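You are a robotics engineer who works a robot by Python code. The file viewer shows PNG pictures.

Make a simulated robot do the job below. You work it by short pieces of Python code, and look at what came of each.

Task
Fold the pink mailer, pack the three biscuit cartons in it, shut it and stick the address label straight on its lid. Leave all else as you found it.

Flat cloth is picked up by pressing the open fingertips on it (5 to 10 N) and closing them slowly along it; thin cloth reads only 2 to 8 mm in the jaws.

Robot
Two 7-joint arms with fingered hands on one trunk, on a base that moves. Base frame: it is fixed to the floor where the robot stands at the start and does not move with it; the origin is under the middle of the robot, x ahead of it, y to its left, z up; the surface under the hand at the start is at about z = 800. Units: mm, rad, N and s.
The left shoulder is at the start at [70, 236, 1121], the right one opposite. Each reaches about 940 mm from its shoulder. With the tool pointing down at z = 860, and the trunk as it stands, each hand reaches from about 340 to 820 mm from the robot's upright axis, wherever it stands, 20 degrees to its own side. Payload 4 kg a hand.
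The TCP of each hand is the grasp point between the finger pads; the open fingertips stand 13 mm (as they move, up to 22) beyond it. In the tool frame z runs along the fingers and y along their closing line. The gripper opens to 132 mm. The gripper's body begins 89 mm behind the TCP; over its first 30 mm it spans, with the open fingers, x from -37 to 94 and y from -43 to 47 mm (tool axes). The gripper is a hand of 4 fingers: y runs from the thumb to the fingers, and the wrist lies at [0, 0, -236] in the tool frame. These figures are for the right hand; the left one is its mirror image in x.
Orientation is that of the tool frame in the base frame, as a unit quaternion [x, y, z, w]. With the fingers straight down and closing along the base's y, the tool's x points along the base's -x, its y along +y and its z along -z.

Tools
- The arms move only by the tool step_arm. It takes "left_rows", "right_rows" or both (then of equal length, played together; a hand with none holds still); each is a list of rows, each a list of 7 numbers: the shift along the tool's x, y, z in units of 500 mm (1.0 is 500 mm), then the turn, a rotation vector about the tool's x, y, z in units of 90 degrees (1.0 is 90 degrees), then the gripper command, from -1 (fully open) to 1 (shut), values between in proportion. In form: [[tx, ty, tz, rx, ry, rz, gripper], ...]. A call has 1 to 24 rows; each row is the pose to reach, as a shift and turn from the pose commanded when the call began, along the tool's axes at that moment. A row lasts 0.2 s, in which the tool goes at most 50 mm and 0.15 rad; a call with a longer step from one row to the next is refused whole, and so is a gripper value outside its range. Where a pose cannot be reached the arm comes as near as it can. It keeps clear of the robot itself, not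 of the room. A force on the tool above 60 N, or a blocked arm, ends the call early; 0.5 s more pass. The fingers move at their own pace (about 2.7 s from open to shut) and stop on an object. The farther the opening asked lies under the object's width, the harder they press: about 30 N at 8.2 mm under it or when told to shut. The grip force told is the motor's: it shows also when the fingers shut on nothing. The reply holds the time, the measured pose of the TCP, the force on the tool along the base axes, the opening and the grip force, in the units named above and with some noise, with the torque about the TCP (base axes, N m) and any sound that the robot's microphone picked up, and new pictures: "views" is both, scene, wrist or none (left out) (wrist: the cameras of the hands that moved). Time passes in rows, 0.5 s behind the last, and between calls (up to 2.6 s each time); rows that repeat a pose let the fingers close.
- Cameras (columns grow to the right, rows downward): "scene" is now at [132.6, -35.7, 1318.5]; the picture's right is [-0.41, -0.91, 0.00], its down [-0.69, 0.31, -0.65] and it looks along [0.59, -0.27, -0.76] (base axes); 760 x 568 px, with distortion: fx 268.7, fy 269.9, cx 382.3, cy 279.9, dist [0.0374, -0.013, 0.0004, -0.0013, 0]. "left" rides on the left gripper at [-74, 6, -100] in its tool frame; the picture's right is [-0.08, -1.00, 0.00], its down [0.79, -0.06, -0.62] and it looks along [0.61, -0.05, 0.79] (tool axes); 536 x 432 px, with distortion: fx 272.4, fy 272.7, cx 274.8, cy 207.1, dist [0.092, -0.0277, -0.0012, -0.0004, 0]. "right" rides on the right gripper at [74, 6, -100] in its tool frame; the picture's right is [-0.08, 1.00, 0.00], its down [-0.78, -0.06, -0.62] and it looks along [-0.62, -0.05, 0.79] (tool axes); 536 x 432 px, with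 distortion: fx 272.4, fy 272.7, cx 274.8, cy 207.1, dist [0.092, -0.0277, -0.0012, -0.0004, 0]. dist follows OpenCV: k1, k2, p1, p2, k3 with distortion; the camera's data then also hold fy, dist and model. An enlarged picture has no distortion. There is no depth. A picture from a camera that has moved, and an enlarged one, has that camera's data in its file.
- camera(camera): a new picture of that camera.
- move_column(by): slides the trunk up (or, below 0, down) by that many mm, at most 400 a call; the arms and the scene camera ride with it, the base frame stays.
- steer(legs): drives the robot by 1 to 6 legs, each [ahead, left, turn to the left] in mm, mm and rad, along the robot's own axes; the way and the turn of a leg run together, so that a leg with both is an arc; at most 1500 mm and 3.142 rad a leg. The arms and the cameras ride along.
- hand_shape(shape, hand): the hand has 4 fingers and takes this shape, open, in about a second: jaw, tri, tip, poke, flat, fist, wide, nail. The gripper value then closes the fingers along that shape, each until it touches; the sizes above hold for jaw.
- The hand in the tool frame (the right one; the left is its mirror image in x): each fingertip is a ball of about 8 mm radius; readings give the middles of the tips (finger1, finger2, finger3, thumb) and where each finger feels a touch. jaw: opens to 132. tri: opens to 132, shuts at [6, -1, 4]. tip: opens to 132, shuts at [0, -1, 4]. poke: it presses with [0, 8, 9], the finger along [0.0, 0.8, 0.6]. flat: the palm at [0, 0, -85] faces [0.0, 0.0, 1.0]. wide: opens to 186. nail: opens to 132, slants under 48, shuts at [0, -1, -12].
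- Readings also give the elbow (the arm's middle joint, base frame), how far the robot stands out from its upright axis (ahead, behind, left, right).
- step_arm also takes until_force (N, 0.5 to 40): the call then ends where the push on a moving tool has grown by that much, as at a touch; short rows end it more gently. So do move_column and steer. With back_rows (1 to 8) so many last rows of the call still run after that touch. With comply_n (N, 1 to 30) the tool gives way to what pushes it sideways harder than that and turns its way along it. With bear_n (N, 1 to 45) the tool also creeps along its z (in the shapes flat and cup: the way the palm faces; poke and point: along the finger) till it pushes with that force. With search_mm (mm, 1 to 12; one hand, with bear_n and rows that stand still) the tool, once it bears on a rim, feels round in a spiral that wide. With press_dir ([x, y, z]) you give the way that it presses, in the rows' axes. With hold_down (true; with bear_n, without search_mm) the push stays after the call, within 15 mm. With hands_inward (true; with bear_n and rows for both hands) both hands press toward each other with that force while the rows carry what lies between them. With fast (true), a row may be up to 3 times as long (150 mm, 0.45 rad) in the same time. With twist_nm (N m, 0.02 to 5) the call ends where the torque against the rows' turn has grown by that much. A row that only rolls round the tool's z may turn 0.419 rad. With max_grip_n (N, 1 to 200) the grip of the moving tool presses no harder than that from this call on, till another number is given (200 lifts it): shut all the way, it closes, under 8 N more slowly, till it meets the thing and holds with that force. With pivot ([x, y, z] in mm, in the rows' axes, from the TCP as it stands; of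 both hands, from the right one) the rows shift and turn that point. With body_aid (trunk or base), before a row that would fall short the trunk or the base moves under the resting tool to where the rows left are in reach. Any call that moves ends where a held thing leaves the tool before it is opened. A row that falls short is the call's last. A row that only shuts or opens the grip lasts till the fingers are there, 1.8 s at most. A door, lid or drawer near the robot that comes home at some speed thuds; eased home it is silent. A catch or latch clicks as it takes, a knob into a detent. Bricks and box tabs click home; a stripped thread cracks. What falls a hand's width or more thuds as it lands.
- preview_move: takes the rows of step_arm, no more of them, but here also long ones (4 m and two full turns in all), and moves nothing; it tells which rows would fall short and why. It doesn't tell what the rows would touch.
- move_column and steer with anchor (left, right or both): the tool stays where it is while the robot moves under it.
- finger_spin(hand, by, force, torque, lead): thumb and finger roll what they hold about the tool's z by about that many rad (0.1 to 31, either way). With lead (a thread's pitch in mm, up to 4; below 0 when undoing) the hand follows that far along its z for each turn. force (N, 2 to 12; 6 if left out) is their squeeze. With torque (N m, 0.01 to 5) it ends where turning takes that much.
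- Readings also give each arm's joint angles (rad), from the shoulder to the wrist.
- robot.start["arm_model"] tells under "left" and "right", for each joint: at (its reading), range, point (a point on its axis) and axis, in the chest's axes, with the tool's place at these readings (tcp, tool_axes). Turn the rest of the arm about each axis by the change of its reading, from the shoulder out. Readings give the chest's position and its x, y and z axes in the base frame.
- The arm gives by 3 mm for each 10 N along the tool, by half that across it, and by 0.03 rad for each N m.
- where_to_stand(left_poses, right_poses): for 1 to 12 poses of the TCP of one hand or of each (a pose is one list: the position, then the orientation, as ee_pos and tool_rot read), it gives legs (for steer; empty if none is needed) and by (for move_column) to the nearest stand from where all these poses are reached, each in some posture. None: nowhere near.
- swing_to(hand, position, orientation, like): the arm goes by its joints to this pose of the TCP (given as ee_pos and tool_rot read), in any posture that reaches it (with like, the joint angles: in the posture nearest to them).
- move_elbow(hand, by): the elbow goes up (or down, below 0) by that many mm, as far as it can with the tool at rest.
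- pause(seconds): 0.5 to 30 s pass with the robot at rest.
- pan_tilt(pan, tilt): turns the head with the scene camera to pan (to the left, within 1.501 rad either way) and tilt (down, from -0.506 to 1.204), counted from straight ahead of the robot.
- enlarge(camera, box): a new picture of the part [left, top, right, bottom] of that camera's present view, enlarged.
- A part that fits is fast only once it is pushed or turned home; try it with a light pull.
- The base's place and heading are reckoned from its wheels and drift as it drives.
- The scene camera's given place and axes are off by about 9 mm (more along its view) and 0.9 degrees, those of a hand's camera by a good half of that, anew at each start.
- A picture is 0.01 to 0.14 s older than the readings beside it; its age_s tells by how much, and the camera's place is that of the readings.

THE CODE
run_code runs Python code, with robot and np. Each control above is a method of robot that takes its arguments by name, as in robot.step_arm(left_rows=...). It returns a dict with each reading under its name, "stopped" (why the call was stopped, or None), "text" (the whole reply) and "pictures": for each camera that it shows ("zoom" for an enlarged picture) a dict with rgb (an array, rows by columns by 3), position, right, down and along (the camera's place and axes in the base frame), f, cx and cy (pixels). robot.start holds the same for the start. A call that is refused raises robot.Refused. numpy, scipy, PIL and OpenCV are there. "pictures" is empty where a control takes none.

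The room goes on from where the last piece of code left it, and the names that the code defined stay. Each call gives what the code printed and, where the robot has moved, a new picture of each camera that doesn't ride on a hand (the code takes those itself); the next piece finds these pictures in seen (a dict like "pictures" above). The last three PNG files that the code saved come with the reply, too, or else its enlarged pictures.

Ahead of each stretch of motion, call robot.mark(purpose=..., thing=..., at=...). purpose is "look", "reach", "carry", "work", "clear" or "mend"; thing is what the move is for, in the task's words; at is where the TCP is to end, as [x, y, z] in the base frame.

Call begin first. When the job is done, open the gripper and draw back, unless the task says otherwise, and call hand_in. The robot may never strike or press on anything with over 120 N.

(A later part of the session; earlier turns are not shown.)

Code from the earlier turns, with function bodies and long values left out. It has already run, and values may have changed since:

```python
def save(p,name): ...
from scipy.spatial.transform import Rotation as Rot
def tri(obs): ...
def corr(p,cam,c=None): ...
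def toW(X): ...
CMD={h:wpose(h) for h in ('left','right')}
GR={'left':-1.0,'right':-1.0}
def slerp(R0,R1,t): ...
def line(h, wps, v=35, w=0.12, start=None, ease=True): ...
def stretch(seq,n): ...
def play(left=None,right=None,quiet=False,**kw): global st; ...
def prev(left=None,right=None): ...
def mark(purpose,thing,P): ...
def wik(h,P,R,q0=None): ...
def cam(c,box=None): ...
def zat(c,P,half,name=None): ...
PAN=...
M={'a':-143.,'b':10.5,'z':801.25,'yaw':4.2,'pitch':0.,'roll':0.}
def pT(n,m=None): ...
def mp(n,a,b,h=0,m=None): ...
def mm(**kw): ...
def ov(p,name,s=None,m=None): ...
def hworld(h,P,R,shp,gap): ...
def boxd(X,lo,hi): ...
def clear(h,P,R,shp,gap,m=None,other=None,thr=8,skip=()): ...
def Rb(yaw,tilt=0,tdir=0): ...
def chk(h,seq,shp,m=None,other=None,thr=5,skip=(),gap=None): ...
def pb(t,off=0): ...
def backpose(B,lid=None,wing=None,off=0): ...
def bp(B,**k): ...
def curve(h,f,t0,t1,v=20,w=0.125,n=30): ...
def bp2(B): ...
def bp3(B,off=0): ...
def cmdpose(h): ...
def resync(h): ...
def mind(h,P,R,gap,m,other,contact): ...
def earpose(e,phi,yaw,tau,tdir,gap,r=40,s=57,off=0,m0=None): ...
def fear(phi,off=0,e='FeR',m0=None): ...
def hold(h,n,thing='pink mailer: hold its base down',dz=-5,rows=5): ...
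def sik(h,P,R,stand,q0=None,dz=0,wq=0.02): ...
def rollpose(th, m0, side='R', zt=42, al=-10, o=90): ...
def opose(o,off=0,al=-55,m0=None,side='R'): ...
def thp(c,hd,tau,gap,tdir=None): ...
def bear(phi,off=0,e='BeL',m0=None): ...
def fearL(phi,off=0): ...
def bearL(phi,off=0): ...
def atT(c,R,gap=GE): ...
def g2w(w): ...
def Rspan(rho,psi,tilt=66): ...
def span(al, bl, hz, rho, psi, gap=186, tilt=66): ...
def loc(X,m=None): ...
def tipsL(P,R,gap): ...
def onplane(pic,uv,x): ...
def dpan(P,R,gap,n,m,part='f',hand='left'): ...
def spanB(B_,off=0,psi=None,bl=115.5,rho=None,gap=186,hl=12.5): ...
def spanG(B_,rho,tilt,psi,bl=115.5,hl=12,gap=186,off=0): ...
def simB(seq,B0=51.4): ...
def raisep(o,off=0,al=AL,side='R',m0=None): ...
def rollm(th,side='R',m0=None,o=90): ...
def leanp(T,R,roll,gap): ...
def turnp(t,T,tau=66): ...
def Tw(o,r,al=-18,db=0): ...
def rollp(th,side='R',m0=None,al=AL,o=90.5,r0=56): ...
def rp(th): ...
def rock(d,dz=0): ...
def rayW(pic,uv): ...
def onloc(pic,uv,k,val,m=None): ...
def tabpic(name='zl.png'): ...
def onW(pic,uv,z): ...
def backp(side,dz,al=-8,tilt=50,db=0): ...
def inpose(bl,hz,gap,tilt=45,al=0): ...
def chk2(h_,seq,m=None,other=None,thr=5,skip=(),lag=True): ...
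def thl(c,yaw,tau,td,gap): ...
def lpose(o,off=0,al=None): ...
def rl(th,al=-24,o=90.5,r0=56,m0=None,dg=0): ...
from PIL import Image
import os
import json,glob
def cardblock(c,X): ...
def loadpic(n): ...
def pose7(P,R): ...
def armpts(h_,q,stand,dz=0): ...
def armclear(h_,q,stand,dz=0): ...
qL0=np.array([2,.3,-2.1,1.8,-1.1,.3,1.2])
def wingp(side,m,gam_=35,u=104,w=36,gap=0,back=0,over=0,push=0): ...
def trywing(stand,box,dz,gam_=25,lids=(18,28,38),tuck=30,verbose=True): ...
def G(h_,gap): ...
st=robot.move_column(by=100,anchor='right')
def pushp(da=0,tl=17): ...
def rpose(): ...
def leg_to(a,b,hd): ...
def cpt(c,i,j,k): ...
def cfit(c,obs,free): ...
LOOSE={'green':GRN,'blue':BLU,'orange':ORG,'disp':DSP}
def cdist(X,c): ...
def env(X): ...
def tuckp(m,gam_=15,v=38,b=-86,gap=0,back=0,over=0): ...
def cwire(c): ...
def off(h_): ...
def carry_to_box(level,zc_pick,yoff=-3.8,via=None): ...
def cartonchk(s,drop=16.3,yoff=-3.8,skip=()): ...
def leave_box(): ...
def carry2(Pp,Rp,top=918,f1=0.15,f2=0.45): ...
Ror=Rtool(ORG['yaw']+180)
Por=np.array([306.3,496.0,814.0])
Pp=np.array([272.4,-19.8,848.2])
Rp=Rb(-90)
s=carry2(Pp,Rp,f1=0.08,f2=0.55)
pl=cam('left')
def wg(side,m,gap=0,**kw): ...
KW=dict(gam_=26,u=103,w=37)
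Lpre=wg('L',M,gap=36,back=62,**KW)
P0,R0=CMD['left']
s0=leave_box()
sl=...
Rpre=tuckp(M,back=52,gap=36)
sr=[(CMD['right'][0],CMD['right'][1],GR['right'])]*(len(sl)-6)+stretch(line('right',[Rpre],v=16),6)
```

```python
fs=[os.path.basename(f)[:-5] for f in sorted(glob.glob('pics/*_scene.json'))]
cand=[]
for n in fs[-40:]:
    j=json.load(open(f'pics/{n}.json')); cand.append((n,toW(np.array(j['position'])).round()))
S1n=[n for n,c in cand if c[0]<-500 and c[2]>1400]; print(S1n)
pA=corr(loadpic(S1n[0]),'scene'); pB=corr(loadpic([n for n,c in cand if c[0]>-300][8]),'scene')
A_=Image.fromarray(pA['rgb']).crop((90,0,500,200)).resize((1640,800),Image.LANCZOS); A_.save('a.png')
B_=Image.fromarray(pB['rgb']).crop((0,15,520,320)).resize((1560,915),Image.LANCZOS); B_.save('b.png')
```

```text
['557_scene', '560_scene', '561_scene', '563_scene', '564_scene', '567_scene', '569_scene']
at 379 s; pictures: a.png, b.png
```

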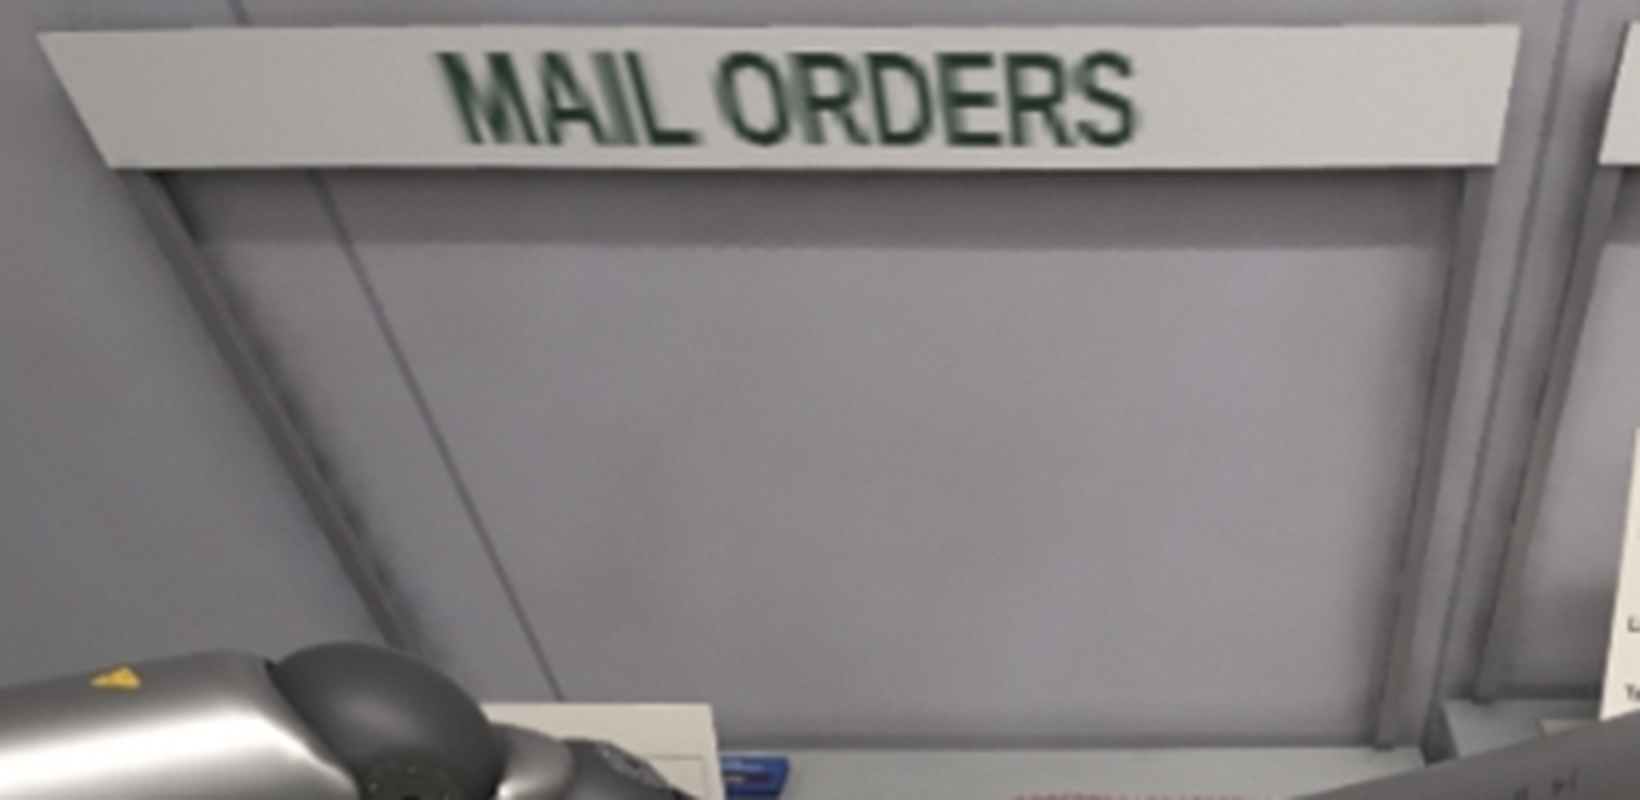

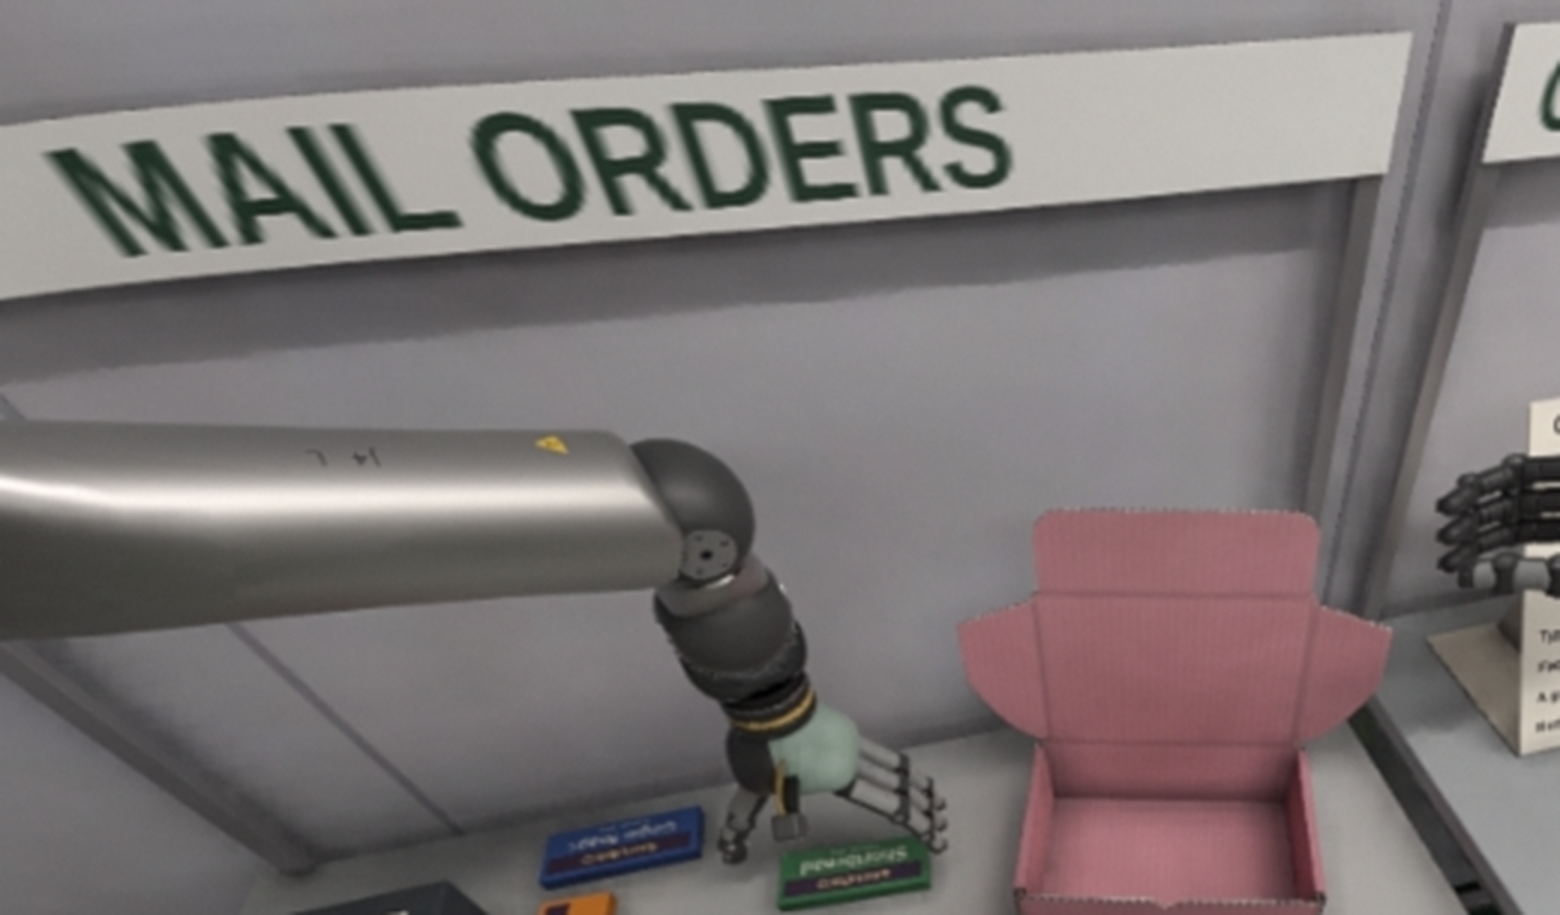

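```python
fa=lambda u,v:(90+(u+.5)/4-.5,(v+.5)/4-.5); fb=lambda u,v:((u+.5)/3-.5,15+(v+.5)/3-.5)
for nm,ua,ub in [('sign BR',(1497,164),(1386,172)),('sign TR',(1521,26),(1411,32)),('M top-left',(436,54),(47,151)),('M bot-left',(470,143),(127,257)),('L bot-right',(698,143),(462,225))]:
    X,res=tri([(pA,fa(*ua)),(pB,fb(*ub))]); print(nm,toW(X).round(),res.round(1))
def vline(obs):
    A=[];b=[]
    for p,uv in obs:
        o,d=rayW(p,uv); n=np.array([-d[1],d[0]])/np.hypot(d[0],d[1]); A.append(n); b.append(n@o[:2])
    return np.linalg.lstsq(np.array(A),np.array(b),rcond=None)[0]
print('seam',vline([(pA,fa(316,175)),(pA,fa(560,695)),(pB,fb(238,626)),(pB,fb(458,831))]).round())
print('seam right',vline([(pA,fa(1568,5)),(pA,fa(1455,640)),(pB,fb(1442,5)),(pB,fb(1330,590))]).round())
print('post right foot',onW(pA,fa(1387,748),800).round(),'left post foot',onW(pB,fb(295,875),800).round())
```

```text
sign BR [ 463. -212. 1266.] [0.9 0.9]
sign TR [ 463. -212. 1333.] [0.6 0.6]
M top-left [ 562.  554. 1304.] [2.5 2.5]
M bot-left [ 528.  535. 1260.] [3.7 3.7]
L bot-right [ 502.  354. 1267.] [5.1 5.1]
seam [581. 695.]
seam right [ 504. -255.]
post right foot [ 498. -211.  800.] left post foot [474. 750. 800.]
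at 379 s; pictures: none, as the robot has not moved
```

```python
env1=env
def env(X):
    d=env1(X); d['sign']=boxd(X,(460,-215,1258),(500,780,1340)); d['post']=boxd(X,(462,-228,800),(500,-190,1340)); return d
def wg(side,m,gap=0,tl=0,**kw):
    P,R,_=wingp(side,m,gap=gap,**kw)
    if tl:
        c=P+(4.5+kw.get('back',0))*R[:,2]; Q=Rot.from_rotvec(-np.radians(tl)*pT('base',m)[0][:,1]).as_matrix()
        if kw.get('back',0): P=P-Q@R[:,2]*4.5+R[:,2]*4.5
        else: P=c-4.5*Q@R[:,2]
        R=Q@R
    return P,R,G('left' if side=='L' else 'right',gap)
def trybox(box,stand=None,dz=100,lids=(20,30,38),tl=5):
    stand=stand or rpose()
    for side,hn in (('L','left'),('R','right')):
        q=qL0*[1,1,1,1,1,1,0]
        for om,lid,bk in [(0,0,62),(0,0,0),(45,0,0),(93,0,0)]+[(93,l,0) for l in lids]+[(93,lids[-1],70)]:
            m=mm(a=box[0],b=box[1],yaw=box[2],lid=M['lid']+lid,wL=om,wR=om,tuck=30)
            P,R,g=wg(side,m,back=bk,tl=tl if om==0 else 0,**KW)
            q,e,mg,el=sik(hn,P,R,stand,q,dz,wq=0.3)
            c=clear(hn,P,R,'jaw',36 if bk else 3,m,thr=30); c={k:v for k,v in c.items() if k.split(':')[0] not in PAN}
            print('  ',side,om,lid,bk,P.round(),'e %.1f mg %.2f'%(e,mg),q.round(1),el.round(),armclear(hn,q,stand,dz),c)
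for box in [(250,-19,-6),(240,-19,-12)]:
    print(box); trybox(box)
```

```text
(250, -19, -6)
   L 0 0 62 [ 369.  150. 1038.] e 0.0 mg 0.47 [ 2.   0.7 -2.1  1.5 -1.   0.6 -0.5] [ 152.  476. 1340.] [185. 229. 255.] {}
   L 0 0 0 [361. 123. 982.] e 0.0 mg 0.51 [ 1.9  0.7 -2.   1.5 -1.   0.5 -0.5] [ 167.  465. 1305.] [162. 196. 242.] {}
   L 45 0 0 [333. 114. 985.] e 0.0 mg 0.42 [ 1.9  0.7 -1.9  1.8 -1.   0.1  0.5] [ 161.  480. 1304.] [163. 175. 200.] {}
   L 93 0 0 [319.  86. 986.] e 0.0 mg 0.22 [ 2.   0.3 -2.   1.7 -1.3 -0.   1.6] [ 168.  362. 1354.] [190. 203. 228.] {}
   L 93 20 0 [283.  90. 969.] e 0.0 mg 0.22 [ 2.1  0.2 -2.1  2.1 -1.2 -0.4  2.1] [ 157.  319. 1375.] [202. 160. 172.] {}
   L 93 30 0 [268.  91. 956.] e 0.0 mg 0.15 [ 2.1 -0.  -2.3  2.2 -1.3 -0.6  2.4] [ 136.  246. 1379.] [207. 148. 156.] {}
   L 93 38 0 [258.  92. 944.] e 0.0 mg 0.04 [ 2.1 -0.3 -2.4  2.2 -1.4 -0.7  2.8] [ 105.  170. 1359.] [209. 148. 152.] {}
   L 93 38 70 [198.  97. 981.] e 0.7 mg 0.00 [ 2.2 -0.4 -2.3  2.4 -1.5 -0.5  3. ] [  50.  137. 1399.] [235. 174. 153.] {}
   R 0 0 62 [ 332. -206. 1040.] e 0.0 mg 0.10 [ 2.   0.3 -2.5  0.9 -0.8  1.2 -0.8] [  -4. -261. 1352.] [371. 406. 321.] {}
   R 0 0 0 [ 330. -178.  984.] e 0.0 mg 0.26 [ 1.9  0.3 -2.3  1.  -0.9  1.  -0.8] [   4. -270. 1319.] [371. 348. 266.] {}
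   R 45 0 0 [ 304. -164.  987.] e 0.0 mg 0.51 [ 1.9  0.6 -2.   1.5 -1.   0.4  0. ] [ -51. -339. 1318.] [371. 355. 271.] {}
   R 93 0 0 [ 296. -134.  987.] e 0.0 mg 0.32 [ 2.   0.4 -2.   1.7 -1.1  0.   1.1] [ -22. -296. 1339.] [371. 358. 273.] {}
   R 93 20 0 [ 260. -130.  971.] e 0.0 mg 0.42 [ 1.9  0.6 -2.   2.1 -1.  -0.6  1.3] [ -54. -345. 1307.] [371. 299. 231.] {}
   R 93 30 0 [ 245. -128.  958.] e 0.0 mg 0.31 [ 1.8  0.7 -2.   2.2 -1.  -0.9  1.2] [ -65. -364. 1266.] [371. 256. 201.] {}
   R 93 38 0 [ 235. -127.  946.] e 0.0 mg 0.25 [ 1.7  0.8 -2.   2.3 -0.6 -1.2  0.9] [ -85. -382. 1235.] [365. 218. 173.] {}
   R 93 38 70 [ 175. -119.  982.] e 0.2 mg 0.04 [ 2.   0.5 -2.2  2.5 -1.3 -1.1  1.9] [ -27. -307. 1330.] [371. 254. 209.] {}
(240, -19, -12)
   L 0 0 62 [ 376.  136. 1038.] e 0.0 mg 0.46 [ 2.   0.6 -2.1  1.4 -1.   0.7 -0.6] [ 159.  449. 1345.] [187. 236. 271.] {'sign:wrist': 11.0}
   L 0 0 0 [366. 110. 982.] e 0.0 mg 0.51 [ 1.9  0.6 -2.   1.4 -1.   0.6 -0.6] [ 173.  441. 1309.] [164. 202. 257.] {'sign:wrist': 23.4}
   L 45 0 0 [337. 105. 985.] e 0.0 mg 0.44 [ 1.9  0.7 -1.9  1.7 -1.   0.1  0.4] [ 164.  472. 1305.] [163. 181. 211.] {}
   L 93 0 0 [320.  78. 986.] e 0.0 mg 0.24 [ 2.   0.4 -2.   1.7 -1.2 -0.   1.5] [ 170.  367. 1350.] [187. 201. 230.] {}
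   L 93 20 0 [284.  86. 969.] e 0.0 mg 0.25 [ 2.   0.3 -2.1  2.1 -1.2 -0.5  1.9] [ 164.  345. 1362.] [194. 148. 164.] {}
   L 93 30 0 [270.  89. 956.] e 0.0 mg 0.18 [ 2.   0.1 -2.3  2.2 -1.3 -0.7  2.3] [ 153.  281. 1368.] [199. 130. 142.] {}
   L 93 38 0 [259.  91. 944.] e 0.0 mg 0.06 [ 2.  -0.2 -2.4  2.2 -1.4 -0.8  2.7] [ 123.  195. 1357.] [202. 127. 135.] {}
   L 93 38 70 [200. 102. 981.] e 0.1 mg 0.00 [ 2.2 -0.4 -2.3  2.4 -1.5 -0.6  3. ] [  55.  142. 1399.] [234. 150. 135.] {}
   R 0 0 62 [ 302. -213. 1040.] e 0.0 mg 0.28 [ 2.   0.5 -2.3  1.1 -0.9  0.9 -0.8] [ -37. -305. 1355.] [371. 407. 322.] {}
   R 0 0 0 [ 303. -186.  984.] e 0.0 mg 0.41 [ 1.9  0.5 -2.2  1.2 -1.   0.8 -0.8] [ -28. -314. 1318.] [371. 348. 266.] {}
   R 45 0 0 [ 279. -169.  987.] e 0.0 mg 0.46 [ 1.9  0.7 -1.9  1.6 -1.   0.3  0.2] [ -73. -360. 1310.] [371. 355. 271.] {}
   R 93 0 0 [ 274. -138.  987.] e 0.0 mg 0.27 [ 2.   0.5 -2.   1.7 -1.2 -0.   1.3] [ -28. -301. 1343.] [371. 358. 273.] {}
   R 93 20 0 [ 239. -130.  971.] e 0.0 mg 0.32 [ 2.   0.5 -2.   2.1 -1.1 -0.6  1.5] [ -43. -325. 1328.] [371. 299. 231.] {}
   R 93 30 0 [ 224. -127.  958.] e 0.0 mg 0.26 [ 1.9  0.5 -2.1  2.2 -1.2 -0.9  1.7] [ -29. -318. 1311.] [371. 256. 201.] {}
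   R 93 38 0 [ 213. -125.  946.] e 0.1 mg 0.14 [ 1.8  0.4 -2.2  2.3 -1.3 -1.1  2. ] [   1. -284. 1298.] [371. 218. 173.] {}
   R 93 38 70 [ 155. -111.  982.] e 1.0 mg 0.00 [ 2.2 -0.1 -2.5  2.5 -1.5 -0.9  2.8] [  22. -108. 1394.] [371. 253. 209.] {}
at 379 s; pictures: none, as the robot has not moved
```

```python
def score(box,stand,dz,kw,lidend=43,tl=5,tk=30):
    res=[]
    for side,hn in (('L','left'),('R','right')):
        q=np.array([2,.5,-2.1,1.4,-1.,.6,-.6]); mgs=[]; cl=[]; ev=[]
        for om,lid,bk in [(0,0,55),(45,0,0),(93,0,0),(93,22,0),(93,33,0),(93,lidend,0),(93,lidend,55)]:
            m=mm(a=box[0],b=box[1],yaw=box[2],lid=M['lid']+lid,wL=om,wR=om,tuck=tk)
            P,R,g=wg(side,m,back=bk,tl=tl if om==0 else 0,**kw)
            q,e,mg,el=sik(hn,P,R,stand,q,dz,wq=0.15); mgs.append(mg if e<1 else -e/100); cl.append(armclear(hn,q,stand,dz).min())
            if om==0:
                X,r_,N=hworld(hn,P,R,'jaw',36); d=env(X); ev.append(min((d[k]-r_).min() for k in ('sign','wall','post','coder')))
        res.append('%s mg %s card %d wall %d'%(side,np.round(mgs,2).tolist(),min(cl),min(ev)))
    return ' | '.join(res)
a0,b0,h0=rpose()
for box in [(245,-19,-12),(235,-35,-16)]:
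  for bo in (0,70):
    for dz in (100,200):
        stand=(a0-bo*np.cos(np.radians(h0)),b0-bo*np.sin(np.radians(h0)),h0)
        print(box,bo,dz,score(box,stand,dz,KW))
```

```text
(245, -19, -12) 0 100 L mg [0.42, 0.43, 0.29, 0.28, 0.17, 0.0, -0.06] card 126 wall 7 | R mg [0.38, 0.44, 0.31, 0.33, 0.26, 0.23, 0.05] card 154 wall 95
(245, -19, -12) 0 200 L mg [0.49, 0.49, 0.3, 0.26, 0.09, -0.06, -0.1] card 123 wall 7 | R mg [0.46, 0.49, 0.32, 0.41, 0.4, 0.05, 0.27] card 154 wall 95
(245, -19, -12) 70 100 L mg [0.34, 0.45, 0.29, 0.32, 0.24, 0.08, 0.03] card 99 wall 7 | R mg [0.0, 0.51, 0.32, 0.4, 0.46, 0.41, 0.23] card 154 wall 95
(245, -19, -12) 70 200 L mg [0.44, 0.5, 0.31, 0.35, 0.5, 0.47, 0.42] card 50 wall 7 | R mg [0.07, 0.56, 0.35, 0.54, 0.59, 0.62, 0.39] card 154 wall 95
(235, -35, -16) 0 100 L mg [0.43, 0.44, 0.31, 0.3, 0.19, 0.0, -0.05] card 128 wall -1 | R mg [0.39, 0.42, 0.29, 0.3, 0.21, -0.03, -0.07] card 159 wall 117
(235, -35, -16) 0 200 L mg [0.49, 0.5, 0.31, 0.29, 0.11, 0.42, 0.26] card 24 wall -1 | R mg [0.45, 0.49, 0.31, 0.34, 0.37, 0.25, 0.24] card 154 wall 117
(235, -35, -16) 70 100 L mg [0.25, 0.48, 0.31, 0.34, 0.28, 0.1, 0.03] card 72 wall -1 | R mg [0.14, 0.46, 0.31, 0.36, 0.34, 0.38, 0.2] card 154 wall 117
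(235, -35, -16) 70 200 L mg [0.34, 0.52, 0.32, 0.4, 0.64, 0.35, 0.48] card 60 wall -1 | R mg [0.26, 0.52, 0.33, 0.47, 0.56, 0.09, 0.17] card 154 wall 117
at 379 s; pictures: none, as the robot has not moved
```

```python
for kw,tl in ((dict(gam_=8,u=107,w=40),8),(dict(gam_=8,u=107,w=40),13),(dict(gam_=11,u=107,w=39),13)):
    print(kw,tl,score((M['a'],M['b'],M['yaw']),rpose(),100,kw,lidend=43,tl=tl,tk=0))
    for om,lid,t_,bk in [(0,0,tl,48),(0,0,tl,0),(30,0,tl*0.6,0),(60,0,0,0),(93,0,0,0),(93,43,0,0),(93,43,0,55)]:
        m=mm(wL=om,wR=om,lid=M['lid']+lid,tuck=0)
        A=wg('L',m,tl=t_,back=bk,**kw); B_=wg('R',m,tl=t_,back=bk,**kw)
        print('   ',om,lid,bk,clear('left',A[0],A[1],'jaw',30 if bk else 3,m,('right',B_[0],B_[1],'jaw',3),thr=16,skip=[('wL',k) for k in ('ftip','thtip','f0','th0')]))
```

```text
{'gam_': 8, 'u': 107, 'w': 40} 8 L mg [0.29, 0.3, 0.27, 0.37, 0.35, 0.3, 0.21] card 98 wall 0 | R mg [0.29, 0.29, 0.27, 0.35, 0.33, 0.29, 0.18] card 192 wall 76
    0 0 48 {'wall:th1': 12.4, 'sign:wrist': 0.0}
    0 0 0 {'lid:ftip': 10.5, 'sign:wrist': 6.4}
    30 0 0 {'lid:ftip': 10.6}
    60 0 0 {'lid:f0': 15.6, 'lid:ftip': 10.4}
    93 0 0 {'lid:f0': 6.3, 'lid:f1': 7.3, 'lid:f2': 15.7, 'lid:ftip': 7.4, 'tuck:f1': 10.2, 'tuck:f2': 12.1, 'tuck:palm': 14.1}
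    93 43 0 {'lid:f0': 6.3, 'lid:f1': 7.3, 'lid:f2': 15.7, 'lid:ftip': 7.4, 'tuck:f1': 10.2, 'tuck:f2': 12.1, 'tuck:palm': 14.1}
    93 43 55 {'tuck:f0': 13.7, 'tuck:f1': 14.8, 'tuck:ftip': 14.4}
{'gam_': 8, 'u': 107, 'w': 40} 13 L mg [0.34, 0.29, 0.27, 0.37, 0.35, 0.3, 0.21] card 98 wall 14 | R mg [0.33, 0.29, 0.27, 0.35, 0.33, 0.29, 0.18] card 192 wall 80
    0 0 48 {}
    0 0 0 {'lid:ftip': 10.5, 'wL:th1': 14.1}
    30 0 0 {'lid:ftip': 10.7}
    60 0 0 {'lid:f0': 15.6, 'lid:ftip': 10.4}
    93 0 0 {'lid:f0': 6.3, 'lid:f1': 7.3, 'lid:f2': 15.7, 'lid:ftip': 7.4, 'tuck:f1': 10.2, 'tuck:f2': 12.1, 'tuck:palm': 14.1}
    93 43 0 {'lid:f0': 6.3, 'lid:f1': 7.3, 'lid:f2': 15.7, 'lid:ftip': 7.4, 'tuck:f1': 10.2, 'tuck:f2': 12.1, 'tuck:palm': 14.1}
    93 43 55 {'tuck:f0': 13.7, 'tuck:f1': 14.8, 'tuck:ftip': 14.4}
{'gam_': 11, 'u': 107, 'w': 39} 13 L mg [0.36, 0.31, 0.28, 0.36, 0.34, 0.28, 0.19] card 94 wall 13 | R mg [0.35, 0.31, 0.28, 0.35, 0.33, 0.27, 0.16] card 188 wall 81
    0 0 48 {'wall:th1': 15.7}
    0 0 0 {'lid:ftip': 10.0, 'wL:th1': 14.2}
    30 0 0 {'lid:ftip': 10.1}
    60 0 0 {'lid:f0': 15.2, 'lid:ftip': 9.6}
    93 0 0 {'lid:f0': 6.2, 'lid:f1': 7.6, 'lid:ftip': 6.6, 'tuck:f1': 11.3, 'tuck:f2': 14.4}
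    93 43 0 {'lid:f0': 6.2, 'lid:f1': 7.6, 'lid:ftip': 6.6, 'tuck:f1': 11.3, 'tuck:f2': 14.4}
    93 43 55 {}
at 379 s; pictures: none, as the robot has not moved
```

```python
KW=dict(gam_=10,u=107,w=39)
Lpre=wg('L',M,gap=32,back=52,tl=13,**KW); Rpre=wg('R',M,gap=32,back=52,tl=6,**KW)
Bx=pT('base')[0]
P0,R0=CMD['left']; s0=leave_box()
sl=s0+line('left',[(np.r_[P0[:2],893],R0),(mp('base',-4,30,122),R0,G('left',135)),(mp('base',15,125,205),slerp(R0,Lpre[1],0.55),G('left',70)),(Lpre[0]+Bx@np.array([-35,4,12]),Lpre[1],G('left',36)),Lpre],v=32,w=0.125,start=s0[-1])
sr=line('right',[(mp('base',45,-205,280),Rb(45,45,90),G('right',32)),(mp('base',45,-190,268),Rb(105,22,80)),(Rpre[0]+Bx@np.array([-30,-6,14]),Rb(165,11,80)),Rpre],v=32,w=0.135)
print(len(sl),len(sr)); n=max(len(sl),len(sr))
sl=s0+stretch(sl[2:],n-2); sr=stretch(sr,n)
chk2('left',sl[3:],M,lambda i:('right',*sr[i+3][:2],'jaw',32),thr=12); chk2('right',sr,M,None,thr=12)
for hn,s_ in (('left',sl),('right',sr)):
    q=np.array(st[hn+'_joint angles']); o=[]
    for P,R,g in s_[::3]+s_[-1:]:
        q,e,mg,el=wik(hn,P,R,q); o.append(round(mg,2))
    print(hn,o,q.round(2))
```

```text
22 31
left [np.float64(0.33), np.float64(0.34), np.float64(0.35), np.float64(0.35), np.float64(0.35), np.float64(0.35), np.float64(0.34), np.float64(0.34), np.float64(0.34), np.float64(0.34), np.float64(0.34), np.float64(0.34)] [ 2.   0.3 -2.1  1.2 -1.1  0.6 -0.7]
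right [np.float64(0.51), np.float64(0.52), np.float64(0.49), np.float64(0.44), np.float64(0.4), np.float64(0.37), np.float64(0.35), np.float64(0.34), np.float64(0.33), np.float64(0.32), np.float64(0.27), np.float64(0.28)] [ 2.   0.2 -2.3  1.  -1.1  0.8 -0.7]
at 379 s; pictures: none, as the robot has not moved
```

```python
mark('clear','orange biscuit carton',np.r_[P0[:2],900])
r=play(left=sl[:7],right=sr[:7],quiet=True,max_grip_n=200)
if not r['stopped']:
    mark('reach','pink mailer: the two wings of its lid',Lpre[0])
    r=play(left=sl[7:],right=sr[7:])
LOOSE['stack']['H']=42
pl=cam('left'); ov(pl,'l.png'); pr=cam('right'); ov(pr,'r.png'); zD=zat('scene',mp('base',30,0,130),125); ov(zD,'s.png',s=1.5)
```

```text
>> left joints allow a turn about the tool's z of: [4.363, -1.92] | right joints allow a turn about the tool's z of: [1.571, -5.585]
  >> left joints allow a turn about the tool's z of: [2.618, -3.84] | right joints allow a turn about the tool's z of: [3.84, -2.443]
left P [ 416.9  110.  1036.6] err [ 0.5  1.2 -0.9] rerr 0.3 F [0.1 1.2 0. ] gap 31.7 gf 0.1 q [2.091, 0.333, -2.238, 1.223, -1.007, 0.625, -0.613]
    tips [[401.6, 137.9, 1024.1], [394.8, 115.6, 1027.4], [387.4, 93.6, 1031.4], [441.8, 101.8, 1036.5]]
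right P [ 323.7 -202.3 1039. ] err [-0.9 -1.9 -0.9] rerr 0.7 F [-0.7 -0.2  0. ] gap 32.0 gf 0.1 q [2.059, 0.279, -2.276, 1.042, -1.147, 0.792, -0.731]
    tips [[294.1, -215.2, 1029.4], [301.7, -194.7, 1034.0], [308.0, -173.4, 1038.1], [347.7, -209.3, 1036.1]]
at 387 s; pictures: scene, l.png, r.png, s.png
```

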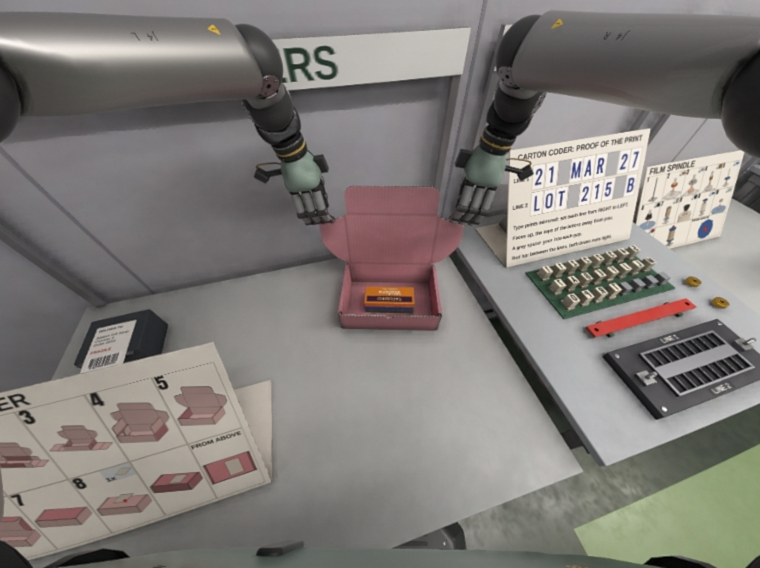

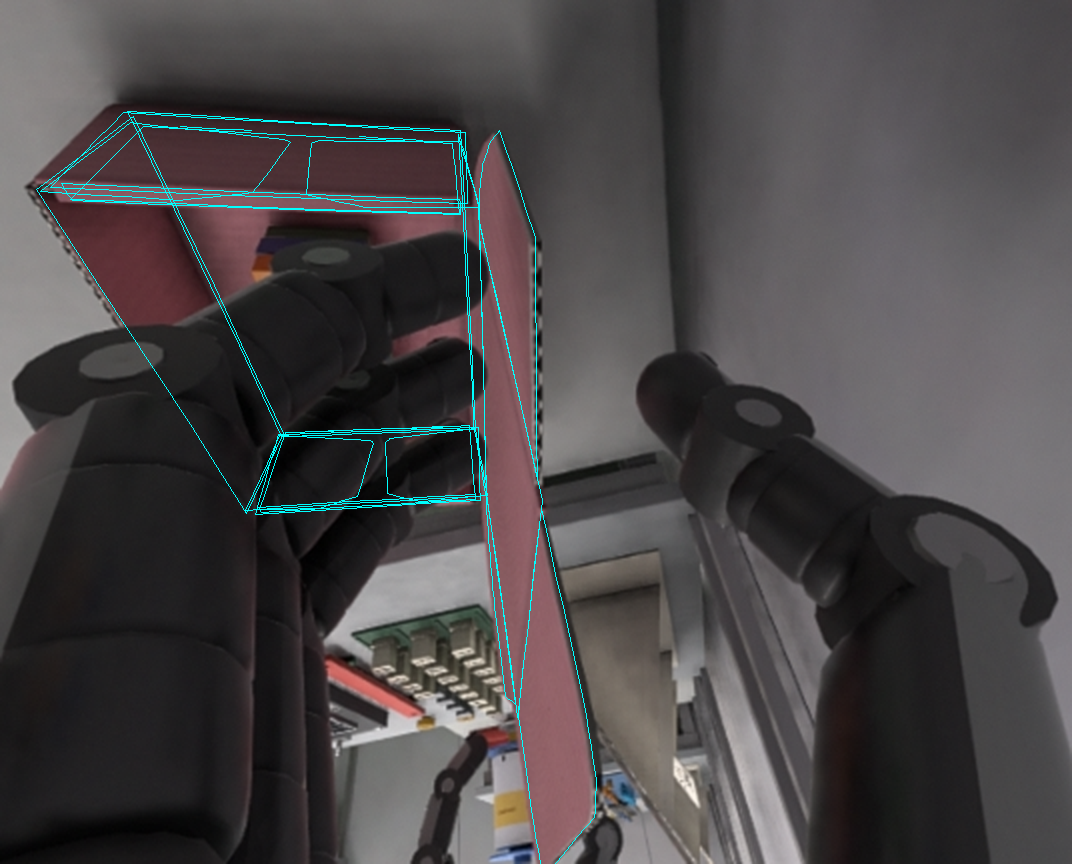

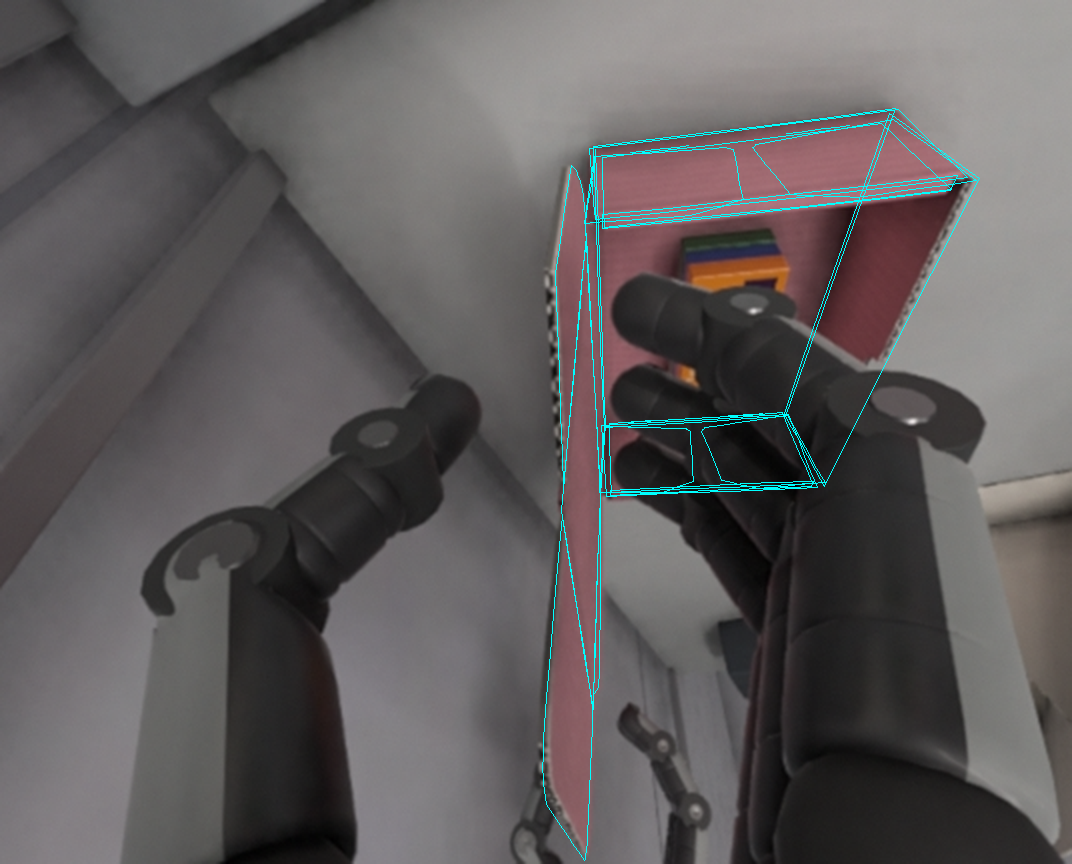

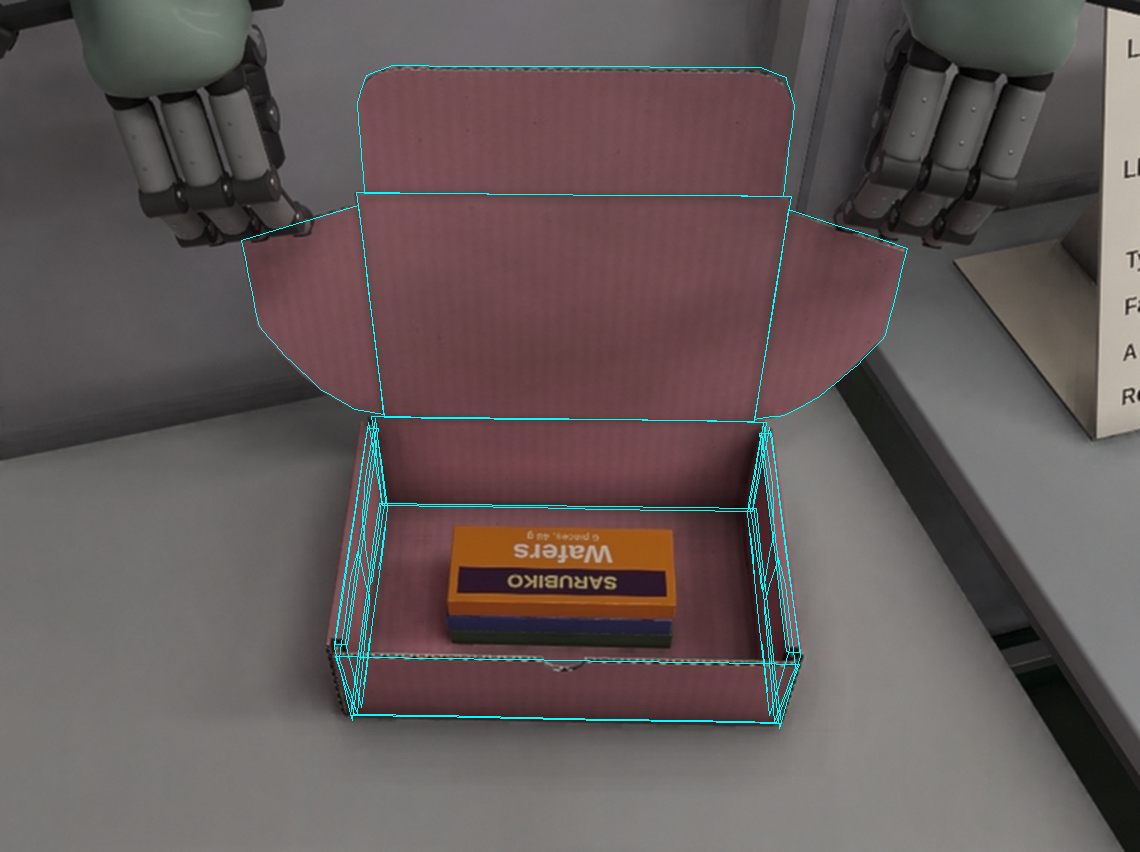

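```python
OFF={'left':np.array([-0.3,-0.8,0.8]),'right':np.array([0.8,1.6,0.8])}
def wq(side,m,**kw):
    P,R,g=wg(side,m,**dict(KW,**kw)); return P+OFF['left' if side=='L' else 'right'],R,g
S={}
for side,hn,tl in (('L','left',13),('R','right',6)):
    A=wq(side,M,gap=22,tl=tl)
    S[hn]=line(hn,[A],v=14)+[(A[0],A[1],G(hn,8)),(A[0],A[1],1.0),(A[0],A[1],1.0),(A[0],A[1],1.0)]
chk2('left',S['left'][:-3],M,None,thr=3); chk2('right',S['right'][:-3],M,None,thr=3)
r=play(left=S['left'],right=S['right'],max_grip_n=200)
pl=cam('left'); ov(pl,'l.png'); pr=cam('right'); ov(pr,'r.png')
```

```text
>> left_mean force: [-0.12, 0.01, -0.1] | left_touch: [[-23.2, 1.4, 5.2], [-0.1, 1.0, 5.1], [23.3, 1.2, 5.2], [-0.3, -2.6, 0.7]] | right_mean force: [0.05, 0.13, -0.08] | right_touch: [[23.2, 2.0, 4.0], [0.1, 1.4, 4.4], [-22.6, 2.9, 4.0], [0.1, -0.7, 0.2]] | left joints allow a turn about the tool's z of: [2.618, -3.84] | right joints allow a turn about the tool's z of: [3.84, -2.618]
left P [408.8 101.  984.5] err [-0.4  0.6 -2.9] rerr 0.3 F [ 0.7 -0.6 -1. ] gap 3.9 gf 30.1 q [2.009, 0.346, -2.217, 1.271, -0.958, 0.529, -0.572]
    tips [[409.2, 124.1, 975.7], [402.8, 102.0, 979.9], [395.2, 80.5, 983.8], [417.9, 99.0, 984.5]]
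right P [ 323.2 -190.5  988.4] err [-0.6 -1.2 -1.2] rerr 0.7 F [-0.8  0.2  0.1] gap 7.1 gf 29.4 q [1.976, 0.309, -2.227, 1.105, -1.091, 0.682, -0.67]
    tips [[308.6, -208.9, 981.3], [315.7, -187.7, 984.8], [323.5, -166.0, 988.8], [329.7, -192.8, 987.1]]
at 391 s; pictures: scene, l.png, r.png
```

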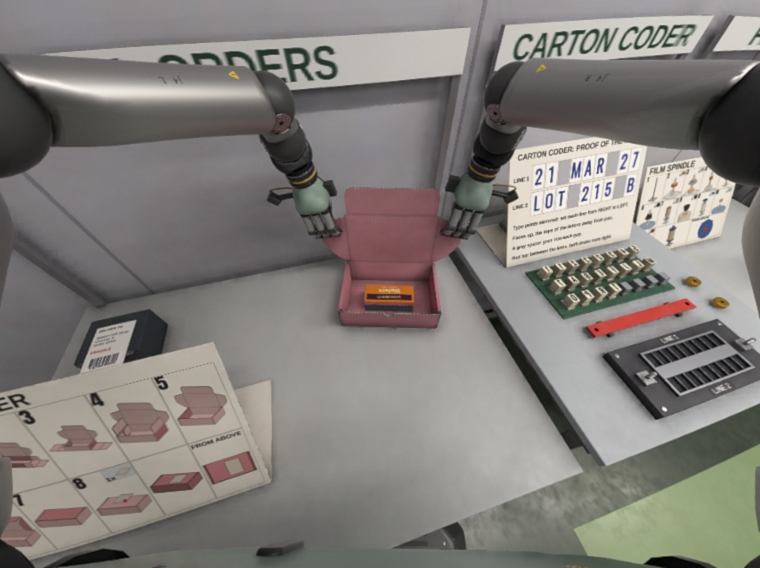

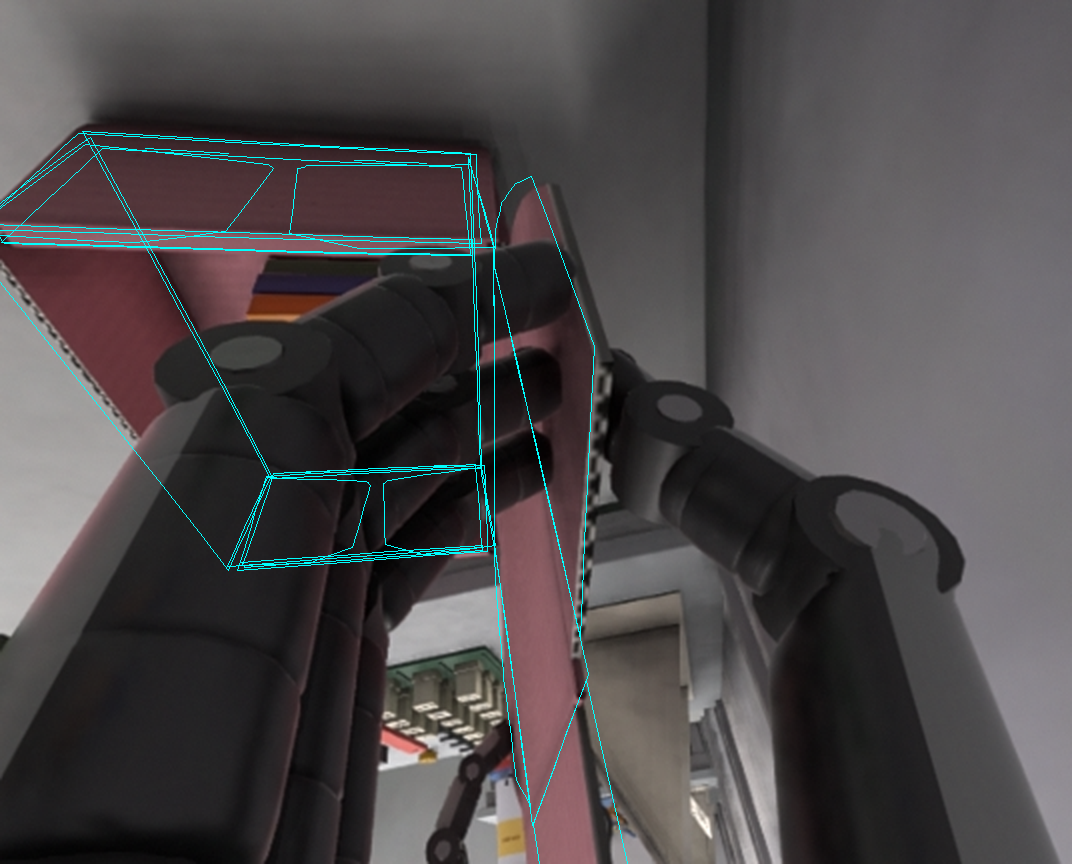

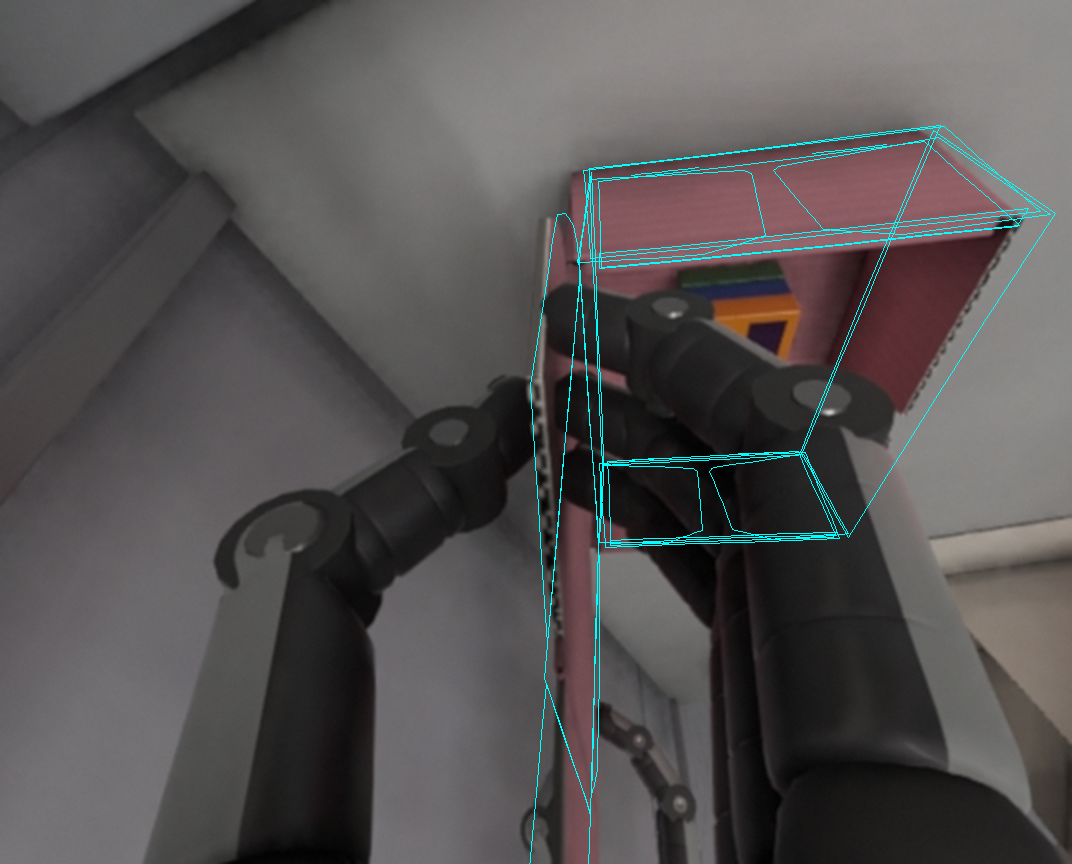

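```python
zD=zat('scene',mp('base',30,0,130),125,'a.png')
Image.fromarray(zD['rgb']).resize((1520,1136),Image.LANCZOS).save('a.png')
```

```text
at 391 s; pictures: a.png
```

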